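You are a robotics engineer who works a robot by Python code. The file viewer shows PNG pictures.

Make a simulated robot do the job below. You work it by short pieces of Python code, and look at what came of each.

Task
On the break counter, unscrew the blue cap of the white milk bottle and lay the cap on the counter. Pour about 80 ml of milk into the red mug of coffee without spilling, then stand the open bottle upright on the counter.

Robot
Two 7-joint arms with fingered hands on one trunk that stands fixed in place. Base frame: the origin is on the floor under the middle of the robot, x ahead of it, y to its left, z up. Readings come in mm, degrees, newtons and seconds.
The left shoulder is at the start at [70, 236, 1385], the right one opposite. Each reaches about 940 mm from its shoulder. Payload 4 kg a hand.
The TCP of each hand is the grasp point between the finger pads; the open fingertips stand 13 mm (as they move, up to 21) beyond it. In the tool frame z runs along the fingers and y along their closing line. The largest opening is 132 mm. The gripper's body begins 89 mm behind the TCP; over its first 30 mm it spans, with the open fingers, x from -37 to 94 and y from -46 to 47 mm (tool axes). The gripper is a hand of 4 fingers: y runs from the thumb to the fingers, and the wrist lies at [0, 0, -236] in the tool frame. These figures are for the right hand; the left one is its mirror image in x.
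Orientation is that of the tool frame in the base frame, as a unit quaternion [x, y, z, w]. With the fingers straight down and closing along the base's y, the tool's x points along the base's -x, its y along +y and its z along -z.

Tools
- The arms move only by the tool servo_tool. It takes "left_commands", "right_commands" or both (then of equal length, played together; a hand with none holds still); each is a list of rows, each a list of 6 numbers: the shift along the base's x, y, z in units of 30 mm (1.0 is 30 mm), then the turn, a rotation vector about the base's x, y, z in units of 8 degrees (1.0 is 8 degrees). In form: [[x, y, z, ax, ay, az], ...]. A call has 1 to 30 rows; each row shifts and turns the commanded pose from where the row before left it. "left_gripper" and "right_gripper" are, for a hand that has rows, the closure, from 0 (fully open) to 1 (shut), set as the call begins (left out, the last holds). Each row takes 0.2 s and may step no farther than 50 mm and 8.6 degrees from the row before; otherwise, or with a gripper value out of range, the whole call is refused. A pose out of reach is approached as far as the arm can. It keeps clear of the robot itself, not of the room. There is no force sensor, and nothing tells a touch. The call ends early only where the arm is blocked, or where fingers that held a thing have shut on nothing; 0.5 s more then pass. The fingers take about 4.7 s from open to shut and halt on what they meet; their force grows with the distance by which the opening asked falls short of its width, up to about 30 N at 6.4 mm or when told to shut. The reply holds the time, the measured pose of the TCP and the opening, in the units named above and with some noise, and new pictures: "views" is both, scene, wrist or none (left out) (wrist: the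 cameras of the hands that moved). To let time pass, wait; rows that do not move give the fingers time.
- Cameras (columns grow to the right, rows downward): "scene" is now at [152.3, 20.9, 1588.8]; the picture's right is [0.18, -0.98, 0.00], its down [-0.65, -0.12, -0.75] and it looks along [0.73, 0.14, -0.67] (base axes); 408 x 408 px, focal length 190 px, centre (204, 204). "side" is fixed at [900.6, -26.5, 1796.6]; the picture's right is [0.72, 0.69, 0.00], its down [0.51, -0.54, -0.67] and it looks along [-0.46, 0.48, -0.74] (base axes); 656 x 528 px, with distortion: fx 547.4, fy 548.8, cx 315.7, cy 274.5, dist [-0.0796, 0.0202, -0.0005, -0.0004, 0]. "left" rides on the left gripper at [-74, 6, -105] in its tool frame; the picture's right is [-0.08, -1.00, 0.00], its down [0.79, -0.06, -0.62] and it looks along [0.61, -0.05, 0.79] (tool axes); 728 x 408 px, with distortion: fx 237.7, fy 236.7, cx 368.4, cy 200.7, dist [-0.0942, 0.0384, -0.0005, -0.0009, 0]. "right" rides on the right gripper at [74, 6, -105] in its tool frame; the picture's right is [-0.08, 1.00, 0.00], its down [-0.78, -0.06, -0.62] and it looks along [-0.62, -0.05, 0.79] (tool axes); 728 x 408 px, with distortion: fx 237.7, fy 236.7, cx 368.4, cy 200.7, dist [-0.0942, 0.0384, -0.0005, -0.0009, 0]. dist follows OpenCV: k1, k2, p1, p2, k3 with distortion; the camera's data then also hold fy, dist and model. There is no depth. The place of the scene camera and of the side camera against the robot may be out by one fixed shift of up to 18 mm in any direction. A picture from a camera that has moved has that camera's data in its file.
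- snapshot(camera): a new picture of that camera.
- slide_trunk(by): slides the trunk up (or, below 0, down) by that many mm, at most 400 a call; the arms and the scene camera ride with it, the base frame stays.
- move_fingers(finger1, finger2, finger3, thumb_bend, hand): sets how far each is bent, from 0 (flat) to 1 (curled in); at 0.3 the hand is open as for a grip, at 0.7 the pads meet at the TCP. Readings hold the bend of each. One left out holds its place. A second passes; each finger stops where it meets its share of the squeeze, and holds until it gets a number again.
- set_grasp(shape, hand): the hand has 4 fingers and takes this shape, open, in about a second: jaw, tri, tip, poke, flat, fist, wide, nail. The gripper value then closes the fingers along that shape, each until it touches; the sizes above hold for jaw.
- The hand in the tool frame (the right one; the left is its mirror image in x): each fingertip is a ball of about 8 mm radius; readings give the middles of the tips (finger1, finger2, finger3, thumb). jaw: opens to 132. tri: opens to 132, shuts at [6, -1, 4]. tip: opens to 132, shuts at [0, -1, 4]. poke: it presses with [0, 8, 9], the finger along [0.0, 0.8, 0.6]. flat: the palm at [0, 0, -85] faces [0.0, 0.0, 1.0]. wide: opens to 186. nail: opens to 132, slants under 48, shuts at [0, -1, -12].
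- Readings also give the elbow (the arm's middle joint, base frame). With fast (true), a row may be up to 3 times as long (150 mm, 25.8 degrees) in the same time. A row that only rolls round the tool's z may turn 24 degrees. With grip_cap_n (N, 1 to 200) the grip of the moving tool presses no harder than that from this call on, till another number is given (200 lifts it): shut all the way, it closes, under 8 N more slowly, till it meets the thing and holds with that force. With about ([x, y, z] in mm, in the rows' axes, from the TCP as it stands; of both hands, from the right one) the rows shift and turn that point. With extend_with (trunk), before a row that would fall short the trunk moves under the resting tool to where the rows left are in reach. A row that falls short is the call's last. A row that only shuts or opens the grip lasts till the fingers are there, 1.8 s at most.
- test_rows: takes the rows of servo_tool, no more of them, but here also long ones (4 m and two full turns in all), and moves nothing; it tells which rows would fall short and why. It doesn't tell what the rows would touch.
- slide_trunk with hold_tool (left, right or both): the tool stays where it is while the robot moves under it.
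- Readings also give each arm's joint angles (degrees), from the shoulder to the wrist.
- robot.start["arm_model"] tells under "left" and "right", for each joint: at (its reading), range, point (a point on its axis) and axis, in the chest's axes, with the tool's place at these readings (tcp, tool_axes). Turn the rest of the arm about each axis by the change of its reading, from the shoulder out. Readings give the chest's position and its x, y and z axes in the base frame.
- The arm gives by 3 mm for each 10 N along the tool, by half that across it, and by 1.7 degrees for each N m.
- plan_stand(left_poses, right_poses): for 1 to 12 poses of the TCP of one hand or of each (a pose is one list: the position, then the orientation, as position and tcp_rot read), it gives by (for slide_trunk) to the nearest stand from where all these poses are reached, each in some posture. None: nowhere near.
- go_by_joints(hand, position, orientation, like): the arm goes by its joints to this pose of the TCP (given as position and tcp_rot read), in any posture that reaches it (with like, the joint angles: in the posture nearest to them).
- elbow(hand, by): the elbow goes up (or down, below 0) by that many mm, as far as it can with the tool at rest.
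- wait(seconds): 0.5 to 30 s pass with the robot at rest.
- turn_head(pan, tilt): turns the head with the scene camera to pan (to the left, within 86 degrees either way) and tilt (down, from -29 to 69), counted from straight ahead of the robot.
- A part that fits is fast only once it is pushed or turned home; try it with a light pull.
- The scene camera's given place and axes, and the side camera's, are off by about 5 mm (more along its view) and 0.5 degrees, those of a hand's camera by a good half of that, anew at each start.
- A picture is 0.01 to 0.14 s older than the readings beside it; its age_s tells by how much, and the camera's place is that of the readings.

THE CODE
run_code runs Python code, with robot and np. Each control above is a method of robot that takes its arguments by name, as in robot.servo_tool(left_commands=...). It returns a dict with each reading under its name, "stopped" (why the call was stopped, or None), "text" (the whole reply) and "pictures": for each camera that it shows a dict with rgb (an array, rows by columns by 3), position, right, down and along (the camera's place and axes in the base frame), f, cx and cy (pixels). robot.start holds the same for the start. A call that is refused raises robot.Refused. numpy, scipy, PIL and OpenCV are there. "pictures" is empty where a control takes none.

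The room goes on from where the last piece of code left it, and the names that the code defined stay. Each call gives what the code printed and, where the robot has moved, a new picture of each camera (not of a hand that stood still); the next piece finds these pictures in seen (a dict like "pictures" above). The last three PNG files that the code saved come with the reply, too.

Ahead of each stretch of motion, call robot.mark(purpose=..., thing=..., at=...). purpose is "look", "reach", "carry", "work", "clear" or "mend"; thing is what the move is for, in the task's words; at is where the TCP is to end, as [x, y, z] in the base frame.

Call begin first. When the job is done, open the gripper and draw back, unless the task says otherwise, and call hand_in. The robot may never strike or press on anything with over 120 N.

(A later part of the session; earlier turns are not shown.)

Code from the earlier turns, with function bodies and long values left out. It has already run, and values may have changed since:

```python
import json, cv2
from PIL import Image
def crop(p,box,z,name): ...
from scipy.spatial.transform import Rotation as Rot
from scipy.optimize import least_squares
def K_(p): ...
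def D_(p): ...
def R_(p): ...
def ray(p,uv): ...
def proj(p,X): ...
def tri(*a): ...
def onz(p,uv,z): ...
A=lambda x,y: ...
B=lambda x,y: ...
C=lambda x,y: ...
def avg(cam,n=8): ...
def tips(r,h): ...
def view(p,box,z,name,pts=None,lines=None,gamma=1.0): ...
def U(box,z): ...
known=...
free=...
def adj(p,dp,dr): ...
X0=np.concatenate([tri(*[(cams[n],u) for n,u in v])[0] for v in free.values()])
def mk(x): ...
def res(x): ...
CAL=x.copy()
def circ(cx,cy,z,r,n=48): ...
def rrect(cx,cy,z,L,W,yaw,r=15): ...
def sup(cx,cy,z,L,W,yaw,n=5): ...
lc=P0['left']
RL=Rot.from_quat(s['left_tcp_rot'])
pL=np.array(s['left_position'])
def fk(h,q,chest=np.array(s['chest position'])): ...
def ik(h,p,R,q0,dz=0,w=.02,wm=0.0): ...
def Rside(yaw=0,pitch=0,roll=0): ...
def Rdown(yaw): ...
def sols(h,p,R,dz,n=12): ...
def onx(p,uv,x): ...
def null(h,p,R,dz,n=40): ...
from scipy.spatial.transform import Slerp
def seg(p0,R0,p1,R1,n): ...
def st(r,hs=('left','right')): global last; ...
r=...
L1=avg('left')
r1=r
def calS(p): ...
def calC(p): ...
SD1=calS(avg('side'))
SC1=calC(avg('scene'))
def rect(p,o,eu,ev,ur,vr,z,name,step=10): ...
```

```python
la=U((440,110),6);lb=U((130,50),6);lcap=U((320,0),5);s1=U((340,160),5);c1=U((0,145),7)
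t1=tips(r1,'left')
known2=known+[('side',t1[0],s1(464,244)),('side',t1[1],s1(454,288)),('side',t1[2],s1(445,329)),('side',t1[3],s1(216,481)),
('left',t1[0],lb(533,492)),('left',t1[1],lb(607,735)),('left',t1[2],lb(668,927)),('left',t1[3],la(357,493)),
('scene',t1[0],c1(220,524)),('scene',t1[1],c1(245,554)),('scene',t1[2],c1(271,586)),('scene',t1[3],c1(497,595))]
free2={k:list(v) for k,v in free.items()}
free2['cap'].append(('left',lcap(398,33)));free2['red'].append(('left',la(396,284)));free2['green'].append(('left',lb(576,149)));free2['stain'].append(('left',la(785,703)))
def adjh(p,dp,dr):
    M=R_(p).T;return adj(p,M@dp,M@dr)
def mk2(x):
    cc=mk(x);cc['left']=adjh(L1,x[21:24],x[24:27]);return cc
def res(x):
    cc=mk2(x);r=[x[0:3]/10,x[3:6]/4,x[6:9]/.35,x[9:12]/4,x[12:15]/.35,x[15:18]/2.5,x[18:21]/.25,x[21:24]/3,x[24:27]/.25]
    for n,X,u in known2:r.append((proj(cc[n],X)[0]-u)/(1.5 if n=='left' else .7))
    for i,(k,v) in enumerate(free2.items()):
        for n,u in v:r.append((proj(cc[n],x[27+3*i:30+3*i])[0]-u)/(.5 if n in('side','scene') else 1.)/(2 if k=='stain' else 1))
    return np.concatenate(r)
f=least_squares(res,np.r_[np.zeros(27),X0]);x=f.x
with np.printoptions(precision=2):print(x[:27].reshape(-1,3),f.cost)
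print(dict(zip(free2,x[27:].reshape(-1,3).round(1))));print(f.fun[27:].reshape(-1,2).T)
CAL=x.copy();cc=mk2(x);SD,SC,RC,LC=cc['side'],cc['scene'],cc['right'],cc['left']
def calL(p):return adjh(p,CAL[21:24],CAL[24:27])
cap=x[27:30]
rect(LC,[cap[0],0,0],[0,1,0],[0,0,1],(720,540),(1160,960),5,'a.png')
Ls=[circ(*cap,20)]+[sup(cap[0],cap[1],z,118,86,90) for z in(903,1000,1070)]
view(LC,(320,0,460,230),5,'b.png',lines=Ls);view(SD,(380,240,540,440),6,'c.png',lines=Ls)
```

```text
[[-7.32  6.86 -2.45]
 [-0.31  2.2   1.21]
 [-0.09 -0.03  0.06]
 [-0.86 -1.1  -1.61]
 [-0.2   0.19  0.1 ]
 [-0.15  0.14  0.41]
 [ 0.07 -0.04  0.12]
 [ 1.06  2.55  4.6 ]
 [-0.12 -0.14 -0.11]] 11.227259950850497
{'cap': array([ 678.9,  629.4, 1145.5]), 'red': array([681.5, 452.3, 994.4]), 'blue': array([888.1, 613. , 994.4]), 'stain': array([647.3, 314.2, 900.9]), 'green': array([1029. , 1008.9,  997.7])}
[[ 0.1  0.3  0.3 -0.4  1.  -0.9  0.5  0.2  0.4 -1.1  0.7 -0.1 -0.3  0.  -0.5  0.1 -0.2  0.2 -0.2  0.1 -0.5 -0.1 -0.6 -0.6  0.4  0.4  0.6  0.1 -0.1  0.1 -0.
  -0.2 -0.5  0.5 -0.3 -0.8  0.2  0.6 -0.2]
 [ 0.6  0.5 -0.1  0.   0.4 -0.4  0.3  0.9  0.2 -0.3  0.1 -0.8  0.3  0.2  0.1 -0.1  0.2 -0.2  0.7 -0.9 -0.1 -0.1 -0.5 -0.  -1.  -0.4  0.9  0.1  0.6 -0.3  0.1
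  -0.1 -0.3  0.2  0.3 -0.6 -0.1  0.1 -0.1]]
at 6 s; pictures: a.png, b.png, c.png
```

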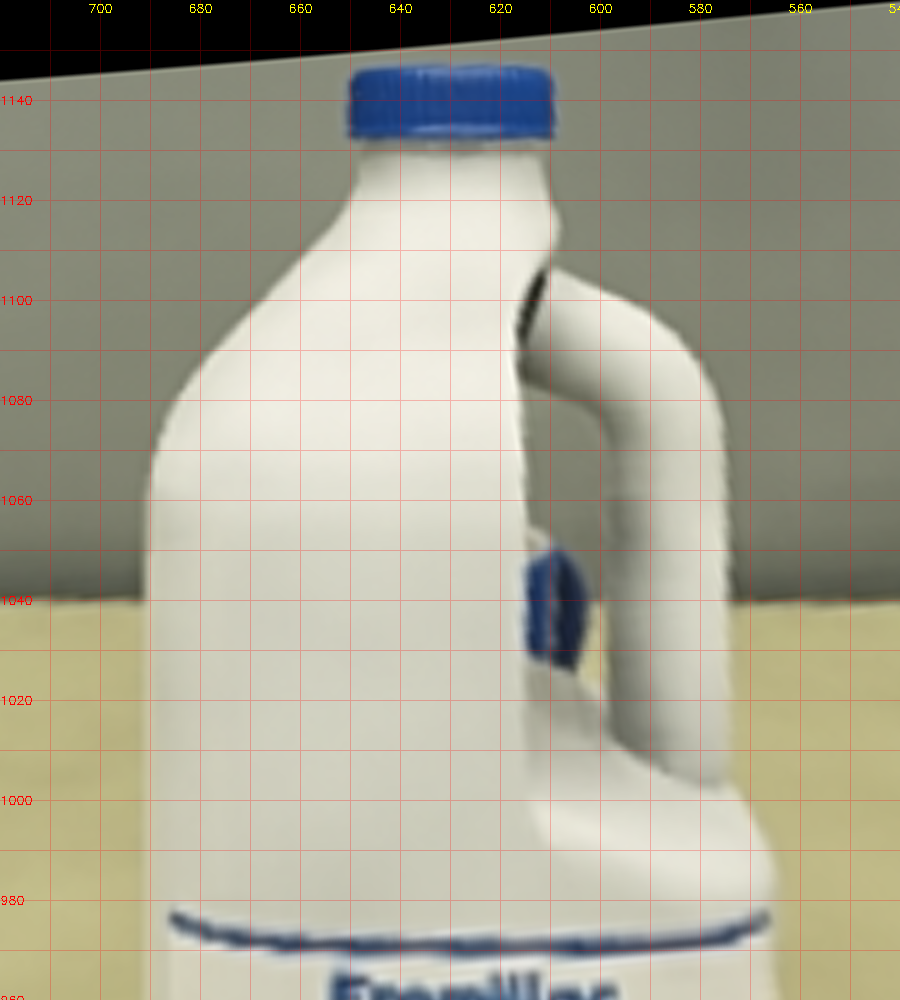

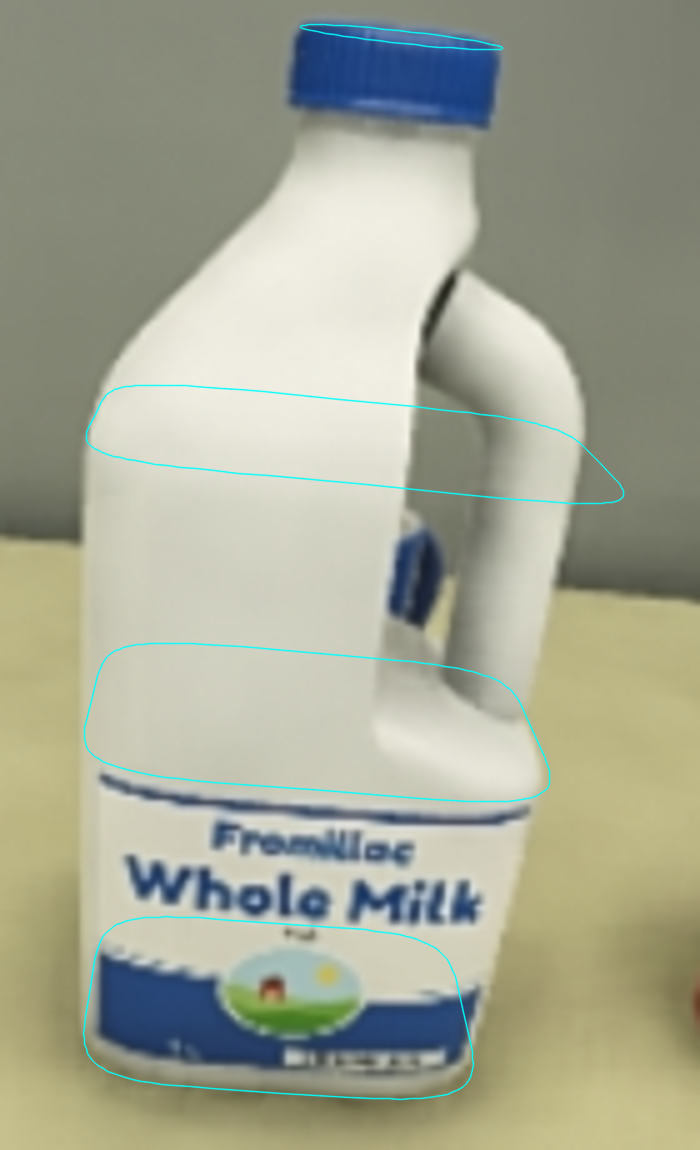

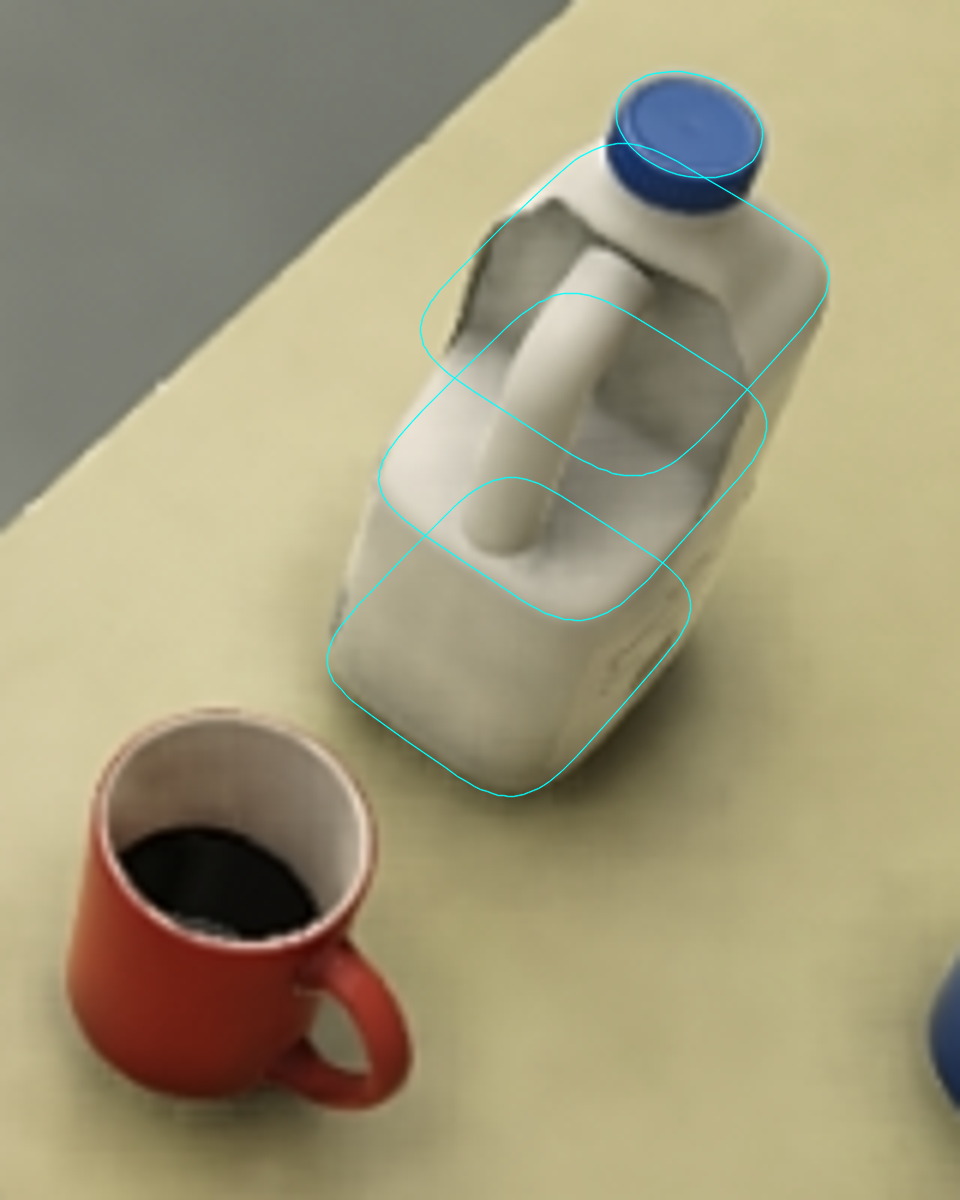

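```python
def pose(h,r=None):
    r=r or last;return np.array(r[h+'_position'],float),Rot.from_quat(r[h+'_tcp_rot'])
def rows_of(p0,R0,path):
    out=[]
    for p,R in path:
        out.append(list(map(float,np.r_[(np.array(p,float)-p0)/30,np.degrees((R*R0.inv()).as_rotvec())/8])));p0,R0=np.array(p,float),R
    return out
def ease(n):
    u=np.arange(1,n+1)/n;return .5*u+.5*(3*u*u-2*u**3)
def line(p0,R0,p1,R1,n):
    S=Slerp([0,1],Rot.concatenate([R0,R1]));return [(p0+(np.array(p1,float)-p0)*u,S(min(u,1))) for u in ease(n)]
robot.mark(purpose='reach',thing='white milk bottle',at=[669,656,1043])
p,R=pose('left')
r=robot.servo_tool(left_commands=rows_of(p,R,line(p,R,[612,656.5,1043],Rside(),11)),left_gripper=0.44);st(r,['left'])
print(tips(r,'left'))
L2=calL(avg('left',4));SD2=calS(avg('side',4))
view(L2,(200,0,560,280),3,'a.png',tips(r,'left'),lines=[[[637,621.5,1010],[637,621.5,1080]],[[679,597.5,1010],[679,597.5,1070]],[tips(r,'left')[3],tips(r,'left')[3]+[57,0,0]]]+Ls,gamma=.8)
view(SD2,(370,200,540,380),6,'b.png',tips(r,'left'))
```

```text
t 8.9 stopped None chest [3.5, 2.5, 1383.8]
left [613.3, 657.6, 1041.3] [0.0, 0.708, 0.001, 0.706] w 73.8 q [-2.4, 39.2, 26.8, 66.1, -27.8, 23.4, 118.0] tips [[-22.5, 45.4, 5.9], [0.3, 44.0, 6.0], [23.3, 44.0, 5.5], [-0.4, -45.8, 4.0]]
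[[ 619.2  703.  1063.8]
 [ 619.2  701.6 1041. ]
 [ 618.7  701.6 1018. ]
 [ 617.4  611.8 1041.6]]
at 9 s; pictures: scene, left, side, a.png, b.png
```

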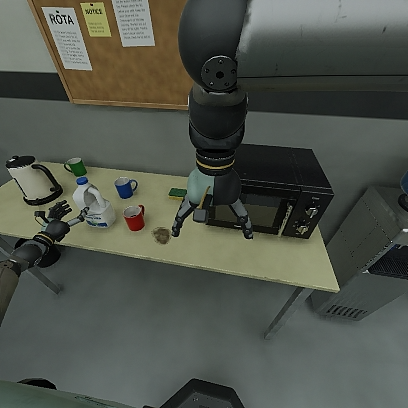

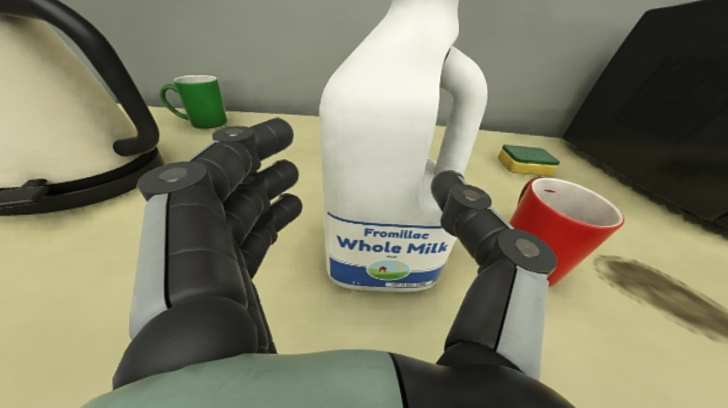

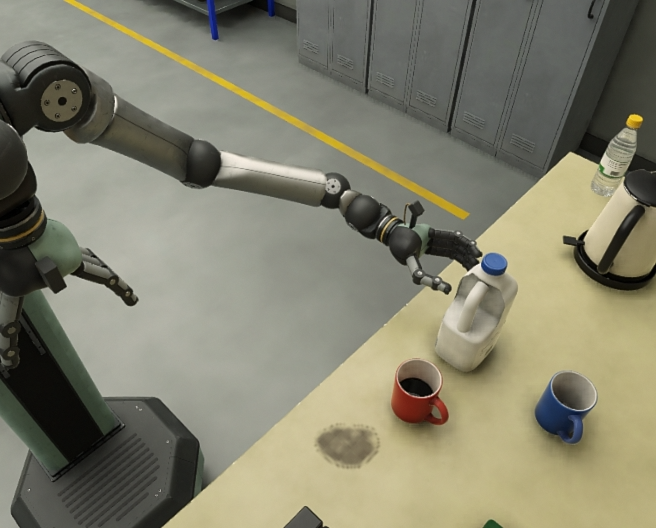

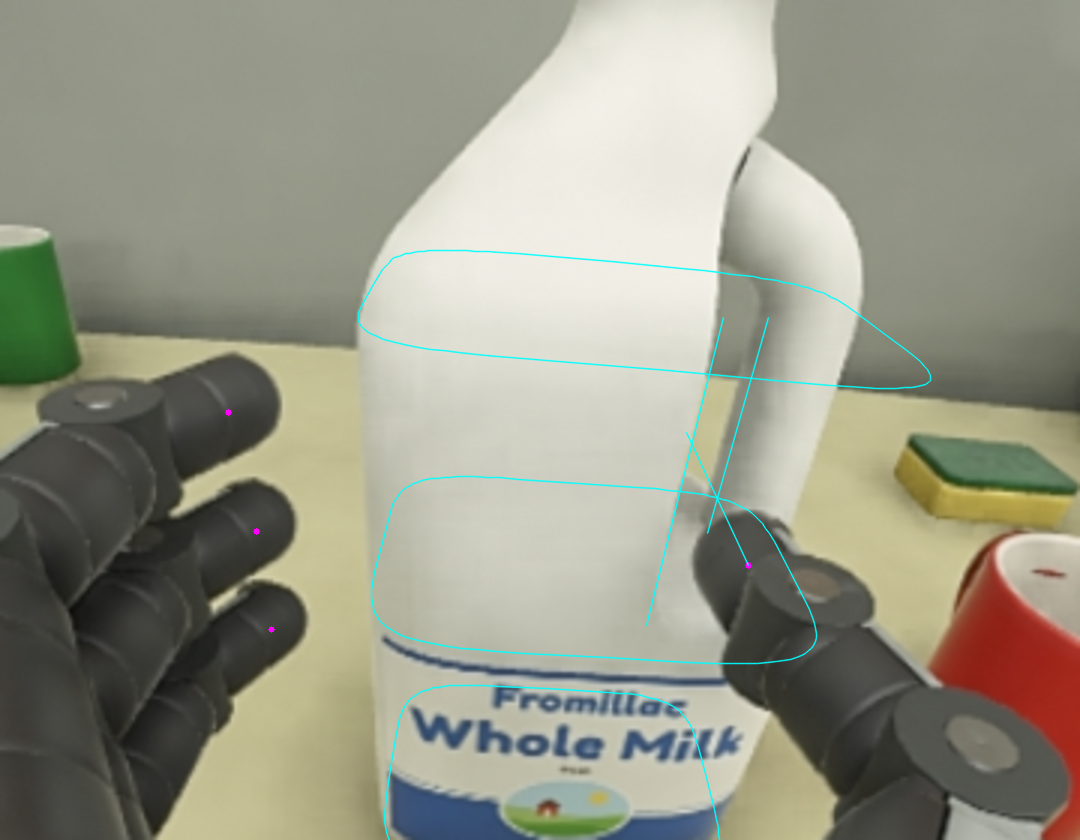

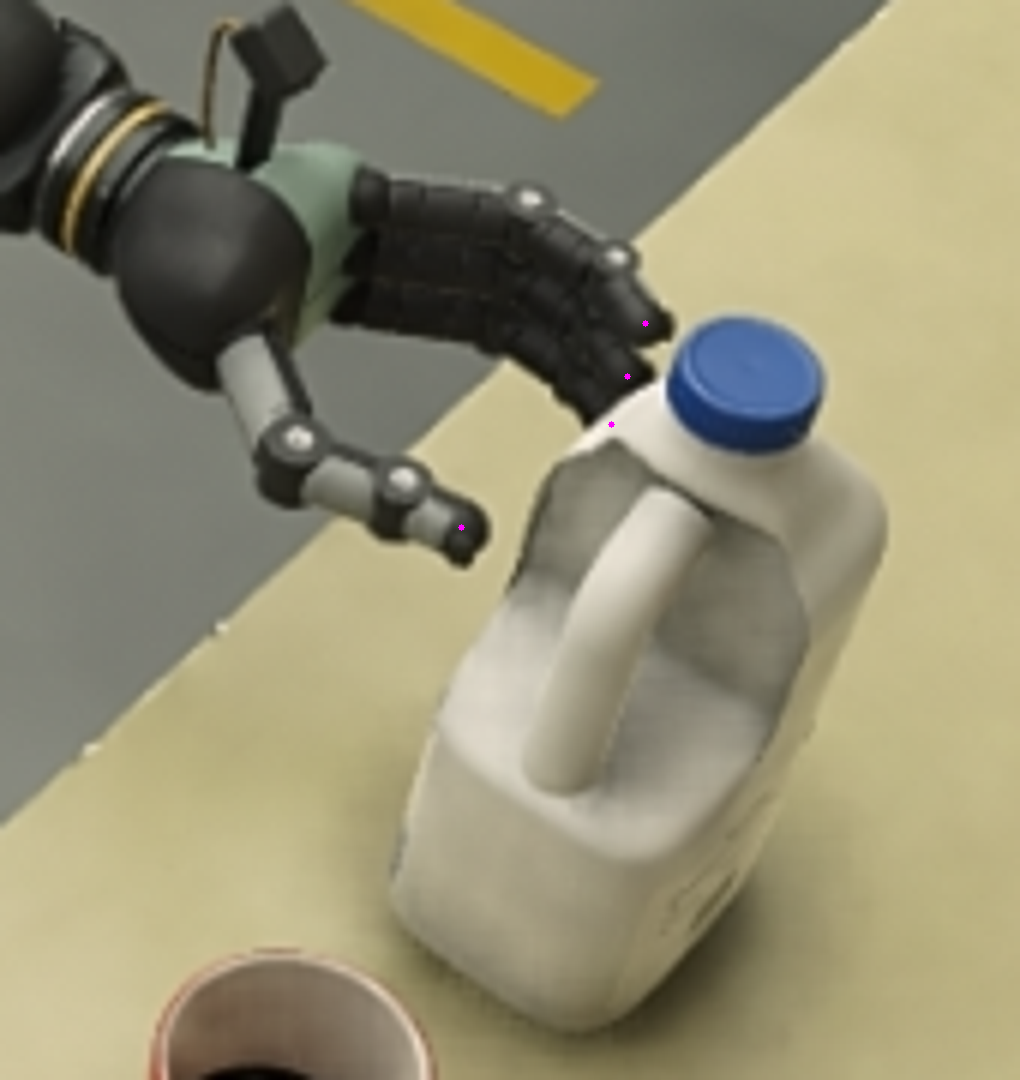

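```python
def capc(p,near,rad=22):
    u=proj(p,near)[0];im=np.asarray(p['rgb'],float);yy,xx=np.mgrid[:im.shape[0],:im.shape[1]]
    w=np.clip((im[...,2]-im[...,0]-15)/30,0,1)*((xx-u[0])**2+(yy-u[1])**2<rad**2)
    return np.array([(w*xx).sum(),(w*yy).sum()])/w.sum()
c0=capc(SD2,cap)
p,R=pose('left')
r=robot.servo_tool(left_commands=rows_of(p,R,[(np.array(q),R) for q in([620,656.4,1042.5],[627,656.2,1043],[634,656.2,1043],[641,656.2,1043])]),views='side');st(r,['left'])
dc=capc(calS(r['pictures']['side']),cap)-c0;print(dc)
if np.linalg.norm(dc)<.7:
    p,R=pose('left')
    r=robot.servo_tool(left_commands=rows_of(p,R,line(p,R,[669,656.2,1043],R,4)),views='side');st(r,['left'])
    print(capc(calS(r['pictures']['side']),cap)-c0)
L2=calL(avg('left',3));SD2=calS(avg('side',3))
view(SD2,(370,200,540,380),6,'b.png',tips(r,'left'))
```

```text
Traceback (most recent call last):
  File "code15", line 8, in <module>
    r=robot.servo_tool(left_commands=rows_of(p,R,[(np.array(q),R) for q in([620,656.4,1042.5],[627,656.2,1043],[634,656.2,1043],[641,656.2,1043])]),views='side');st(r,['left'])
Refused: views must be both, scene, wrist or none
at 9 s; pictures: none, as the robot has not moved
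```

```python
def snapS():return calS(robot.snapshot(camera='side')['pictures']['side'])
p,R=pose('left')
r=robot.servo_tool(left_commands=rows_of(p,R,[(np.array(q),R) for q in([620,656.4,1042.5],[627,656.2,1043],[634,656.2,1043],[641,656.2,1043])]));st(r,['left'])
dc=capc(snapS(),cap)-c0;print(dc)
if np.linalg.norm(dc)<.7:
    p,R=pose('left')
    r=robot.servo_tool(left_commands=rows_of(p,R,line(p,R,[669,656.2,1043],R,4)));st(r,['left'])
    print(capc(snapS(),cap)-c0)
SD2=snapS()
view(SD2,(370,200,540,380),6,'b.png',tips(r,'left'))
```

```text
t 10.2 stopped None chest [3.6, 2.4, 1383.8]
left [639.2, 655.3, 1043.6] [0.001, 0.708, 0.001, 0.706] w 73.9 q [2.9, 39.8, 23.4, 62.0, -27.7, 23.0, 117.0] tips [[-22.5, 45.4, 5.9], [0.3, 44.0, 6.0], [23.3, 44.0, 5.5], [-0.4, -45.8, 4.0]]
[-0.3 -0.2]
t 11.5 stopped None chest [3.8, 2.4, 1383.8]
left [671.5, 656.4, 1045.1] [0.002, 0.708, -0.001, 0.706] w 73.9 q [10.1, 40.6, 18.7, 55.2, -27.8, 23.8, 115.2] tips [[-22.5, 45.4, 5.9], [0.3, 44.0, 6.0], [23.3, 44.0, 5.5], [-0.2, -46.4, 3.5]]
[-0.3 -0.2]
at 11 s; pictures: scene, left, side, b.png
```

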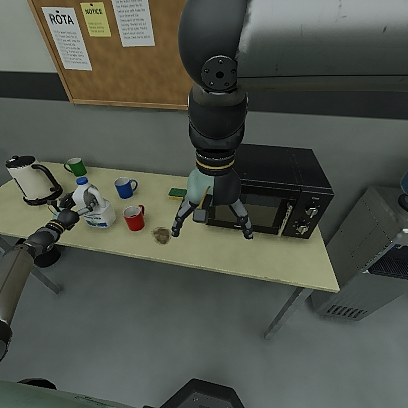

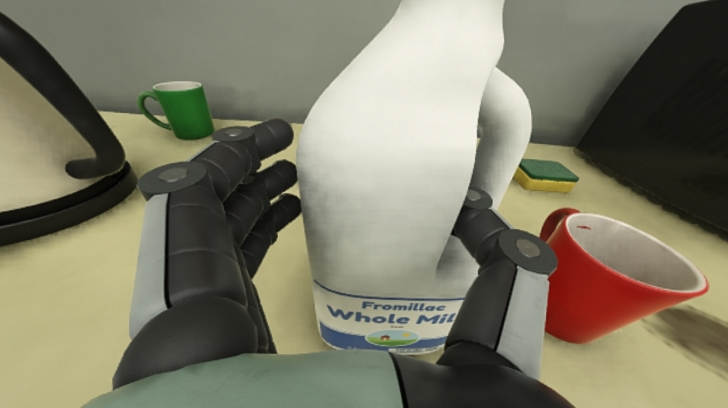

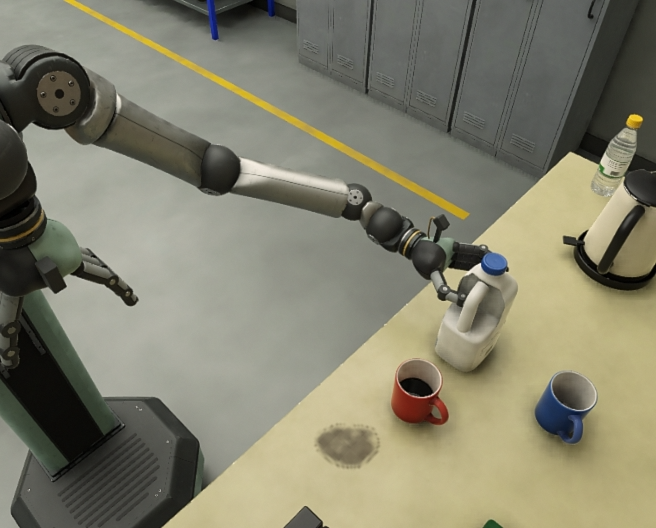

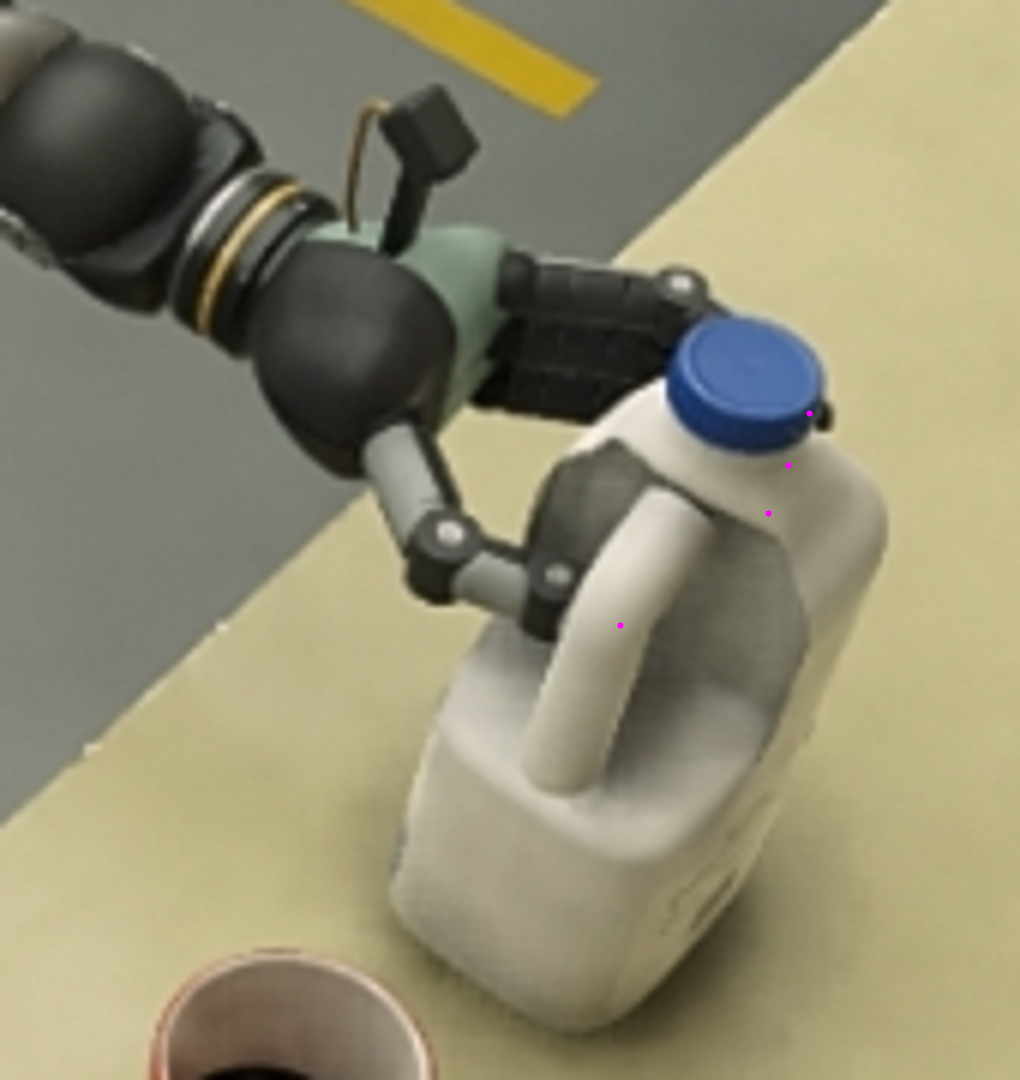

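```python
r=robot.servo_tool(left_commands=[[0,0,0,0,0,0]],left_gripper=1.0);st(r,['left']);print(r['left_bend'])
rG=r
SD3=calS(avg('side',4));L3=calL(avg('left',4));print(capc(SD3,cap)-c0)
view(SD3,(370,200,540,380),6,'b.png',tips(r,'left'),lines=Ls)
```

```text
t 13.1 stopped None chest [4.7, 2.5, 1383.1]
left [670.3, 656.6, 1044.1] [0.002, 0.706, 0.002, 0.709] w 61.4 q [10.3, 40.5, 18.7, 54.9, -27.5, 24.2, 114.9] tips [[-23.4, 34.0, 5.1], [0.2, 36.3, 5.1], [23.4, 36.0, 5.4], [0.0, -43.6, 3.2]]
[0.54, 0.53, 0.53, 0.5]
[-0.3 -0.2]
at 13 s; pictures: scene, left, side, b.png
```

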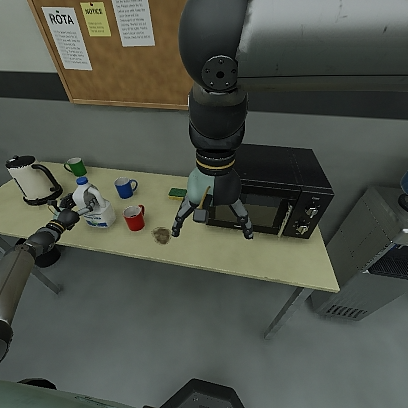

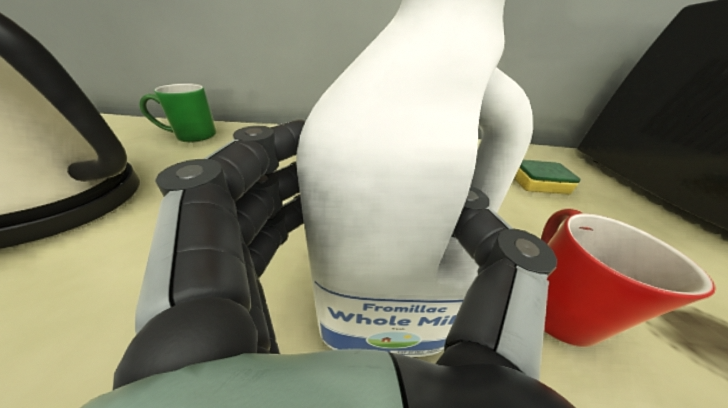

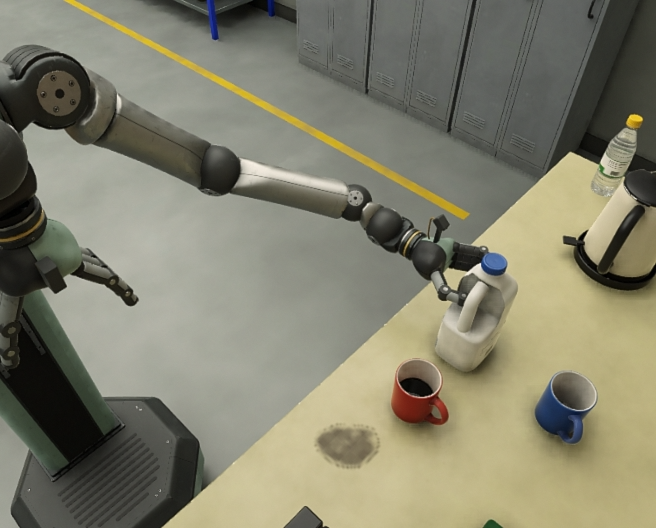

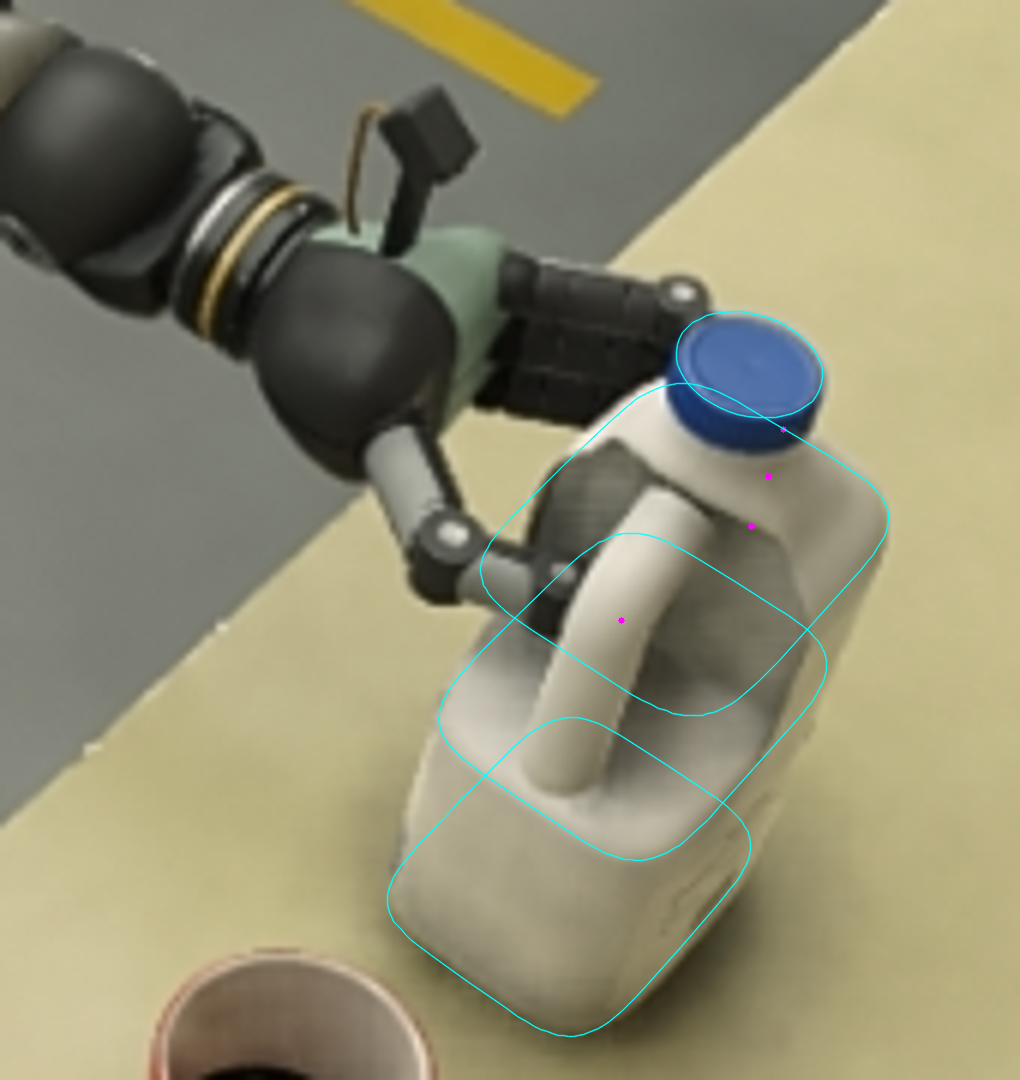

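```python
pG=np.array([670.3,656.2,1043.7]);RG=Rside()
capT=RG.inv().apply(np.array([678.7,629.3,1145.5])-pG);print(capT)
robot.mark(purpose='carry',thing='white milk bottle',at=[616,178,1044])
r=robot.servo_tool(left_commands=rows_of(pG,RG,[(pG+q,RG) for q in([0,0,3],[0,0,9],[-2,0,17],[-8,-1,25])]));st(r,['left'])
cmdL=(pG+[-8,-1,25],RG)
L4=calL(avg('left',3));SD4=snapS()
Image.fromarray(np.hstack([L3['rgb'][:,250:580],L4['rgb'][:,250:580]]).astype(np.uint8)).resize((1320,816)).save('a.png')
def bottle_lines(p,R):
    return [R.apply(RG.inv().apply(np.array(L)-pG))+p for L in Ls]
view(SD4,(370,200,540,380),6,'b.png',tips(r,'left'),lines=bottle_lines(*cmdL))
```

```text
[-101.8  -26.9    8.4]
t 15.0 stopped None chest [5.8, 3.9, 1383.7]
left [662.5, 654.8, 1068.9] [0.0, 0.707, 0.0, 0.707] w 61.5 q [6.1, 40.4, 22.9, 63.0, -28.6, 19.6, 117.7] tips [[-23.4, 34.0, 5.1], [0.2, 36.3, 5.1], [23.4, 36.0, 5.4], [0.0, -43.6, 3.2]]
at 15 s; pictures: scene, left, side, a.png, b.png
```

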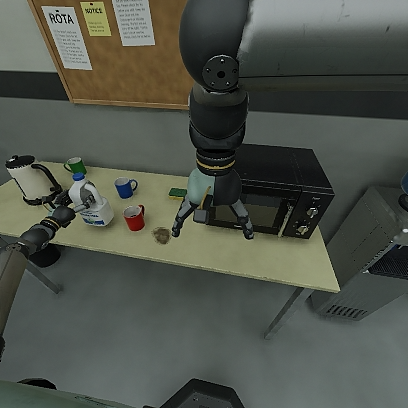

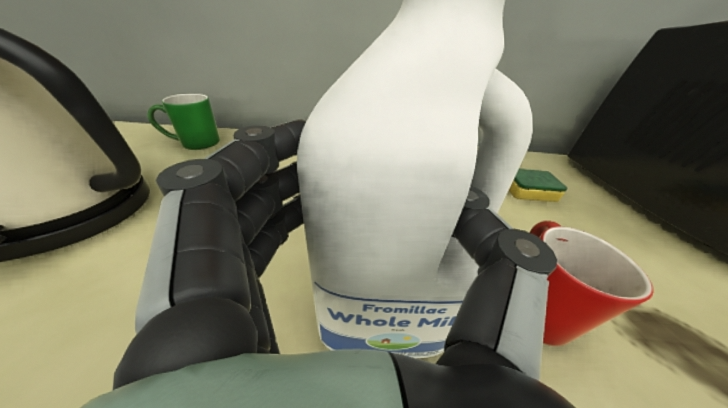

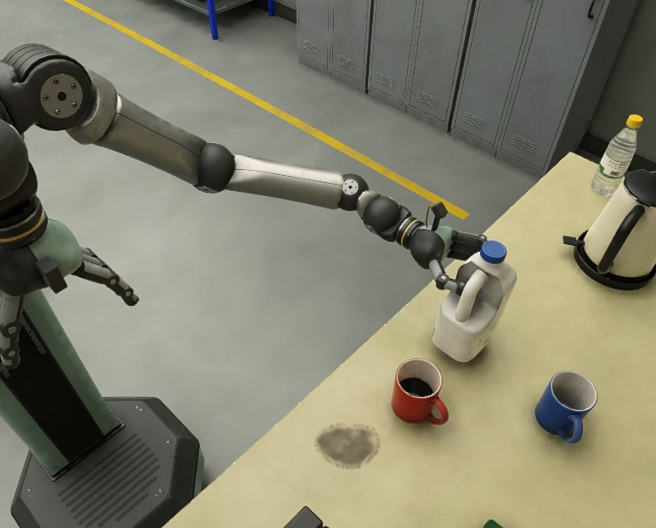

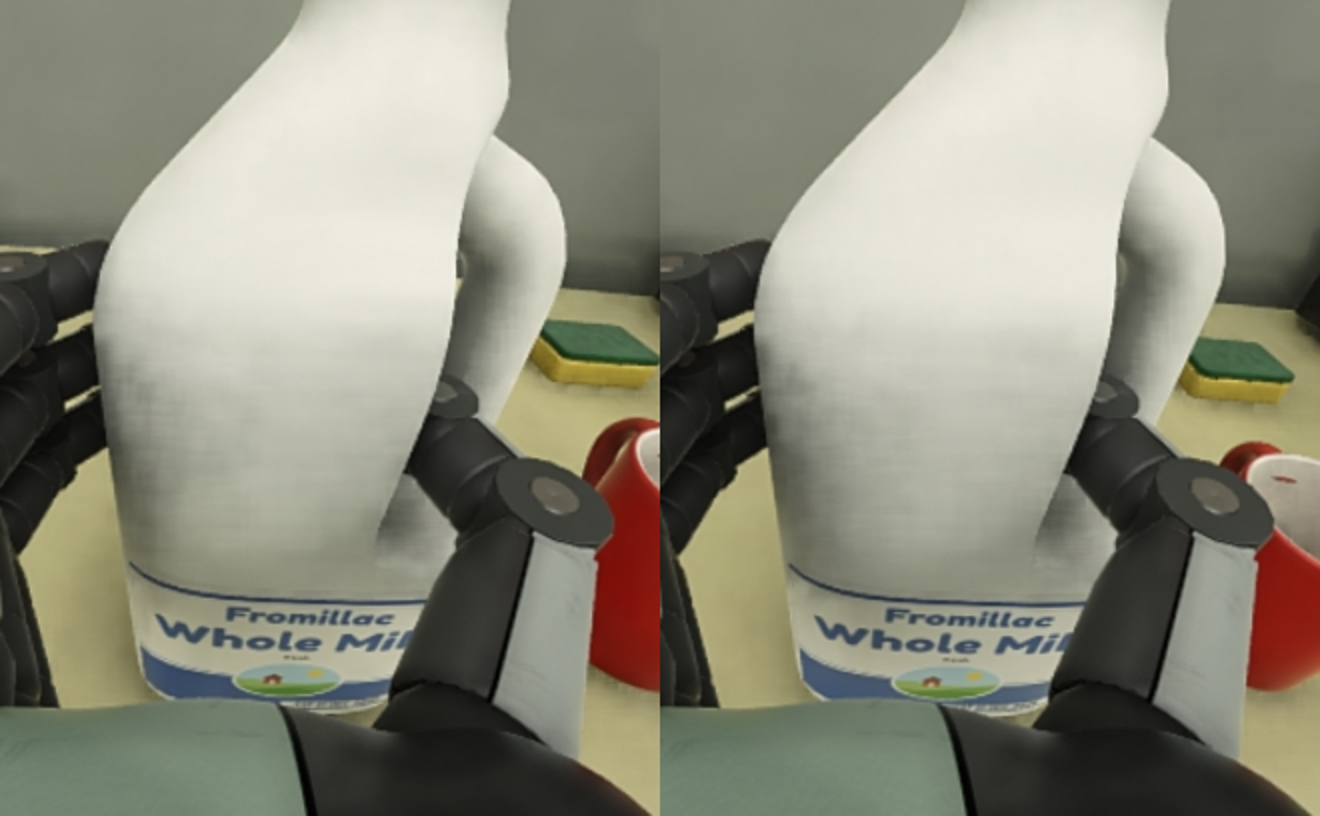

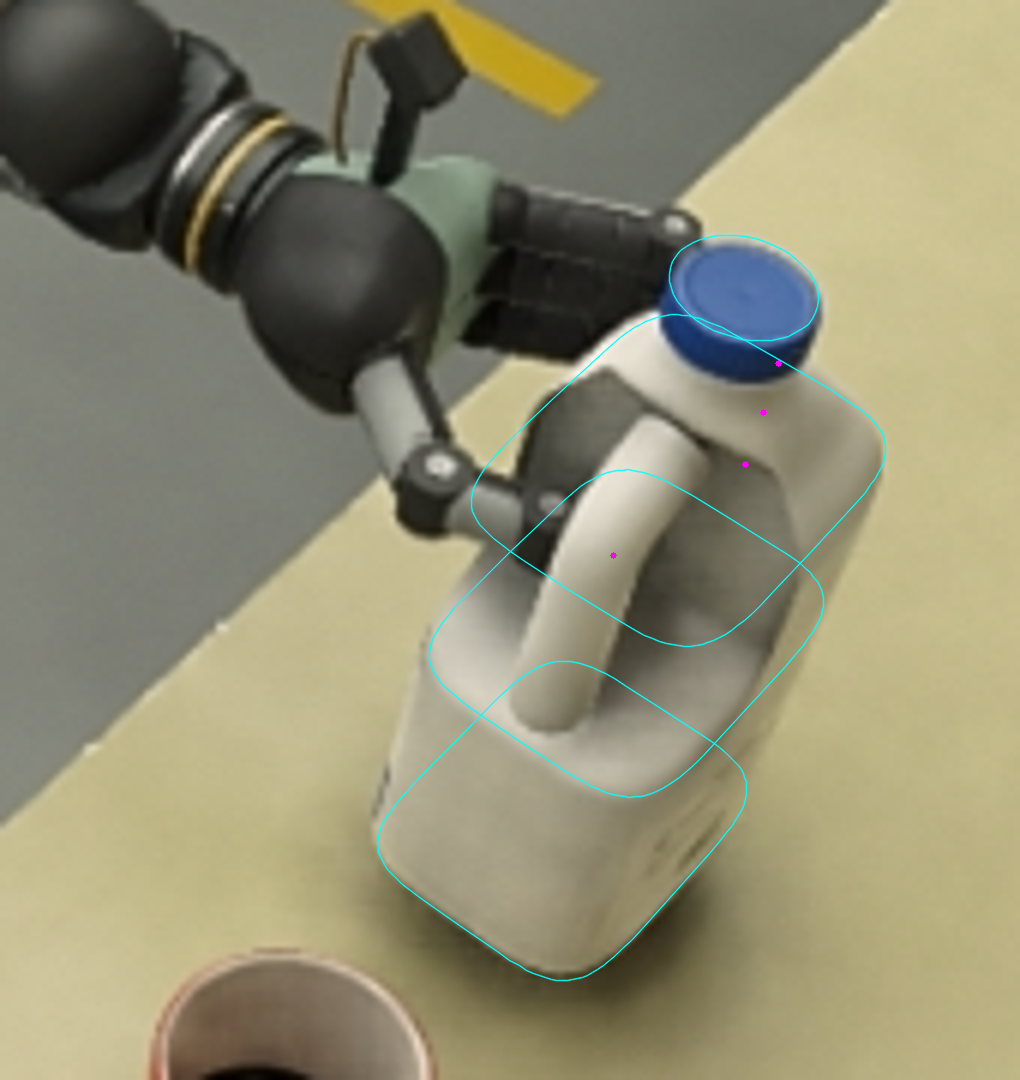

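```python
from scipy.interpolate import CubicSpline
Rz=lambda a:Rot.from_euler('z',a,degrees=True)
baseT=capT+[245.5,0,0]
def tcp_of_base(b,yaw):
    R=Rside(yaw);return np.array(b,float)-R.apply(baseT),R
def spline(W,n,e=ease):
    W=np.array(W,float);t=np.r_[0,np.cumsum(np.linalg.norm(np.diff(W[:,:3],axis=0),axis=1))];return CubicSpline(t/t[-1],W,bc_type='natural')(e(n))
b0=cmdL[0]+RG.apply(baseT)
HB=np.array([612,150,900.]);HY=-20
W=spline([[*b0,0],[615,606,935,0],[574,540,935,0],[564,440,935,-4],[572,320,933,-11],[596,200,922,-18],[612,150,909,HY]],22)
pathL=[tcp_of_base(w[:3],w[3]) for w in W]+[tcp_of_base(HB+[0,0,z],HY) for z in(4,1.5,0)]
rowsL=rows_of(*cmdL,pathL);print(W.T.round(0),np.abs(rowsL).max(0))
print(robot.test_rows(left_commands=rowsL)['text'])
qR=np.array(last['right_joint angles'])
for yaw in(0,-30,-60,-90,-110,-130):
    q,er,el=ik('right',np.array([612,150,1144.]),Rdown(yaw),qR);print(yaw,q,round(er,2),el)
print(proj(SD,[612,150,1145]),proj(SC,[612,150,1145]))
```

```text
[[657. 641. 624. 607. 592. 580. 571. 566. 564. 564. 565. 566. 569. 572. 576. 580. 586. 591. 597. 603. 608. 612.]
 [625. 619. 612. 599. 580. 556. 529. 501. 471. 441. 411. 381. 351. 321. 293. 266. 240. 217. 196. 178. 163. 150.]
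 [928. 931. 934. 936. 936. 935. 935. 935. 935. 935. 935. 935. 934. 933. 932. 930. 928. 925. 921. 917. 913. 909.]
 [ -0.  -0.  -0.   0.   0.   0.  -0.  -1.  -2.  -4.  -6.  -7.  -9. -11. -13. -14. -16. -17. -18. -19. -20. -20.]] [0.6 1.  0.2 0.  0.  0.2]
every row is in reach
left fingertips at the last pose, as now bent (base frame): [[630.0, 209.0, 1067.0], [631.0, 211.0, 1044.0], [631.0, 211.0, 1021.0], [602.0, 137.0, 1044.0]]
0 [ 113.7  -22.  -130.    50.   -58.7   46.6   79.1] 24.94 [ 364.4  -82.4 1492.9]
-30 [ 113.7  -22.  -130.    50.   -58.7   46.5  109. ] 24.91 [ 364.4  -82.4 1492.9]
-60 [ 113.7  -22.  -130.    50.   -58.8   46.5  139. ] 24.9 [ 364.4  -82.4 1492.8]
-90 [ 113.7  -22.  -129.9   50.   -58.8   46.5  169. ] 24.89 [ 364.4  -82.4 1492.8]
-110 [ 105.3  -22.  -112.5   38.2  -79.5   30.4  171. ] 27.18 [ 373.1  -77.8 1455.8]
-130 [  98.4  -22.  -102.7   24.3  -83.    21.7  171. ] 65.11 [ 377.9  -76.3 1424.2]
[[248.4 431. ]] [[193.5 205.4]]
at 15 s; pictures: scene, side
```

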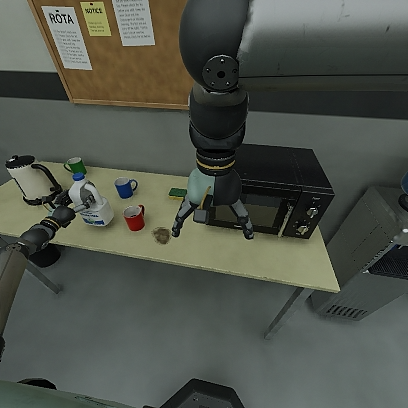

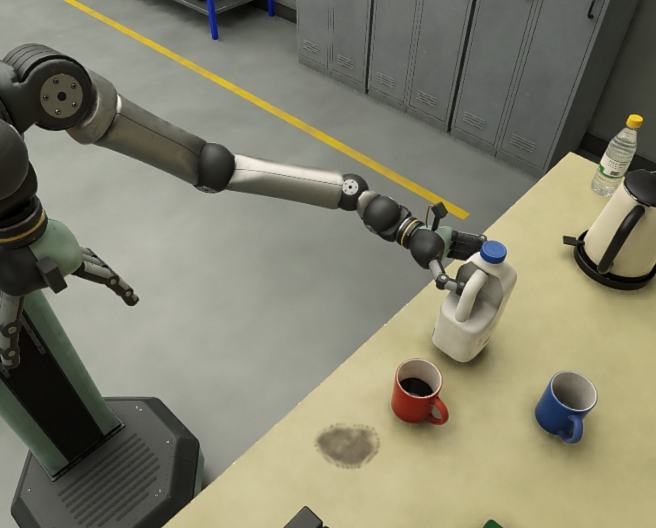

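```python
pR,RR=pose('right')
for y in(100,70,40):
    for z in(1144,1200):
        q,er,el=ik('right',np.array([612,y,z*1.]),Rdown(-75),qR);print(y,z,q,round(er,2),el,proj(SD,[612,y,1145]))
    q,er,el=ik('left',*tcp_of_base([612,y,900],-25),np.array(last['left_joint angles']));print('  L',q,er,el)
    rows=seg(pR,RR,[612,y,1200],Rdown(-75),12)+[[0,0,-1.85,0,0,0]]+[[0,0,0,0,0,3]]*13
    print(robot.test_rows(right_commands=rows)['text'])
```

```text
100 1144 [ 111.   -22.  -130.4   43.5  -68.5   47.8  142.7] 0.12 [ 369.3  -82.5 1478.6] [[218.2 457.7]]
100 1200 [ 123.1  -22.  -141.    53.2  -48.7   60.8  159.3] 0.86 [ 346.5  -86.3 1537. ] [[218.2 457.7]]
  L [ -8.3  11.4  -6.5 105.4 -16.5  -2.6 101.4] 0.009204236291212848 [  51.6  301.3 1043.2]
right hand would fall short: row 12 (row 12: the arm would meet the robot's body; short by 6.0 mm and 2.0 degrees; another posture of the arm reaches the last pose; with extend_with the robot looks for a place from which the rows are in reach)
right fingertips at the last pose, as now bent (base frame): [[685.0, 77.0, 1140.0], [672.0, 57.0, 1140.0], [660.0, 38.0, 1140.0], [547.0, 138.0, 1141.0]]
70 1144 [ 106.6  -15.2 -115.2   43.8  -81.1   32.3  133. ] 0.02 [ 387.5 -116.2 1466.5] [[199.3 474.5]]
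70 1200 [ 113.4  -17.9 -120.8   41.3  -82.6   43.   130.7] 0.04 [ 371.8 -102.6 1498.8] [[199.3 474.5]]
  L [ -7.8   8.7  -9.5 105.2 -14.2  -4.   98.5] 0.009791956894910586 [  53.8  283.7 1040.2]
every row is in reach
right fingertips at the last pose, as now bent (base frame): [[685.0, 47.0, 1140.0], [672.0, 27.0, 1140.0], [660.0, 8.0, 1140.0], [547.0, 108.0, 1141.0]]
40 1144 [ 106.4   -8.4 -111.    51.5  -82.    27.2  133.8] 0.01 [ 398.3 -155.  1470.7] [[179.6 491.9]]
40 1200 [ 113.6  -10.5 -115.6   49.7  -83.    36.8  132.1] 0.02 [ 383.3 -143.4 1507.7] [[179.6 491.9]]
  L [ -7.3   6.  -12.5 104.5 -11.8  -5.1  95.4] 0.01038678706835021 [  56.4  266.  1038.1]
every row is in reach
right fingertips at the last pose, as now bent (base frame): [[685.0, 17.0, 1140.0], [672.0, -3.0, 1140.0], [660.0, -22.0, 1140.0], [547.0, 78.0, 1141.0]]
at 15 s; pictures: scene, side
```

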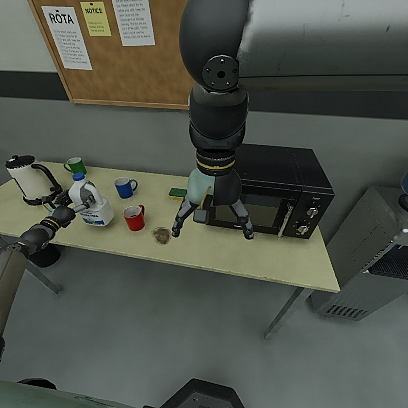

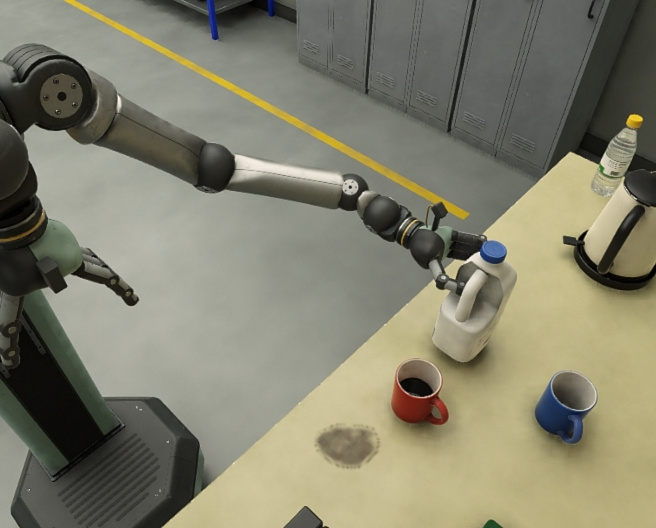

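```python
HB=np.array([608,55,900.]);HY=-25
W=spline([[*b0,0],[615,606,935,0],[574,540,935,0],[564,440,935,-4],[568,300,935,-12],[590,130,925,-22],[608,55,909,HY]],24)
pathL=[tcp_of_base(w[:3],w[3]) for w in W]+[tcp_of_base(HB+[0,0,z],HY) for z in(4,1.5,0)]
rowsL=rows_of(*cmdL,pathL)
cmdR=(np.array([407.7,57.3,1279.]),Rot.from_quat([0.001,1,-0.001,-0.002]))
pathR=[cmdR]*14+line(*cmdR,[608,55,1200],Rdown(-90),13)
rowsR=rows_of(*cmdR,pathR)
t=robot.test_rows(left_commands=rowsL,right_commands=rowsR)['text'];print(t,np.abs(rowsR).max(0))
if 'short' not in t and np.linalg.norm(np.array(rowsR)[:,3:],axis=1).max()<1.07:
    robot.mark(purpose='carry',thing='white milk bottle',at=[float(v) for v in pathL[-1][0].round()])
    r=robot.servo_tool(left_commands=rowsL,right_commands=rowsR,right_gripper=0.5);st(r)
    cmdL=pathL[-1];cmdR=pathR[-1];print(cmdL[0])
```

```text
every row is in reach
left fingertips at the last pose, as now bent (base frame): [[631.0, 112.0, 1067.0], [632.0, 114.0, 1044.0], [632.0, 114.0, 1021.0], [596.0, 43.0, 1044.0]]
right fingertips at the last pose, as now bent (base frame): [[680.0, 76.0, 1196.0], [680.0, 53.0, 1196.0], [680.0, 30.0, 1196.0], [531.0, 53.0, 1197.0]] [0.6 0.  0.3 0.  0.  1.1]
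at 15 s; pictures: scene, side
```

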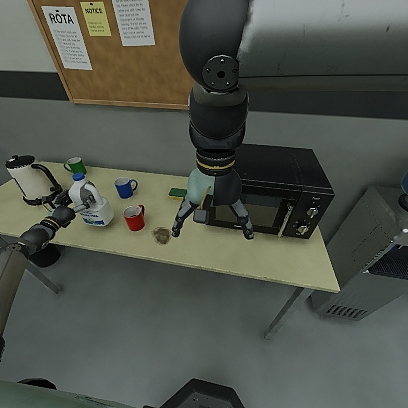

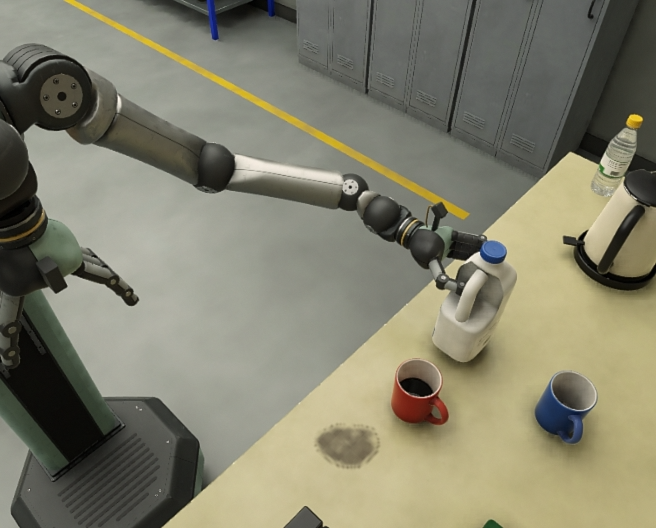

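```python
pathR=[cmdR]*12+line(*cmdR,[608,55,1200],Rdown(-90),15)
rowsR=rows_of(*cmdR,pathR)
robot.mark(purpose='carry',thing='white milk bottle',at=[float(v) for v in pathL[-1][0].round()])
r=robot.servo_tool(left_commands=rowsL,right_commands=rowsR,right_gripper=0.5);st(r)
cmdL=pathL[-1];cmdR=pathR[-1];print(cmdL[0])
```

```text
t 21.4 stopped None chest [6.1, 1.3, 1384.6]
left [611.2, 84.9, 1044.1] [0.154, 0.687, -0.152, 0.694] w 61.5 q [-9.7, 2.4, -5.8, 106.3, -18.8, -5.0, 93.0] tips [[-23.4, 34.0, 5.1], [0.2, 36.3, 5.1], [23.4, 36.0, 5.4], [0.0, -43.6, 3.2]]
right [606.2, 52.3, 1202.0] [0.705, 0.71, -0.002, 0.002] w 66.0 q [117.7, -11.4, -120.7, 55.2, -76.4, 42.5, 153.9] tips [[22.9, 41.2, 5.2], [0.8, 41.2, 5.3], [-23.2, 41.3, 4.7], [0.5, -43.3, 3.0]]
[ 611.8   82.9 1043.7]
at 21 s; pictures: scene, right, left, side
```

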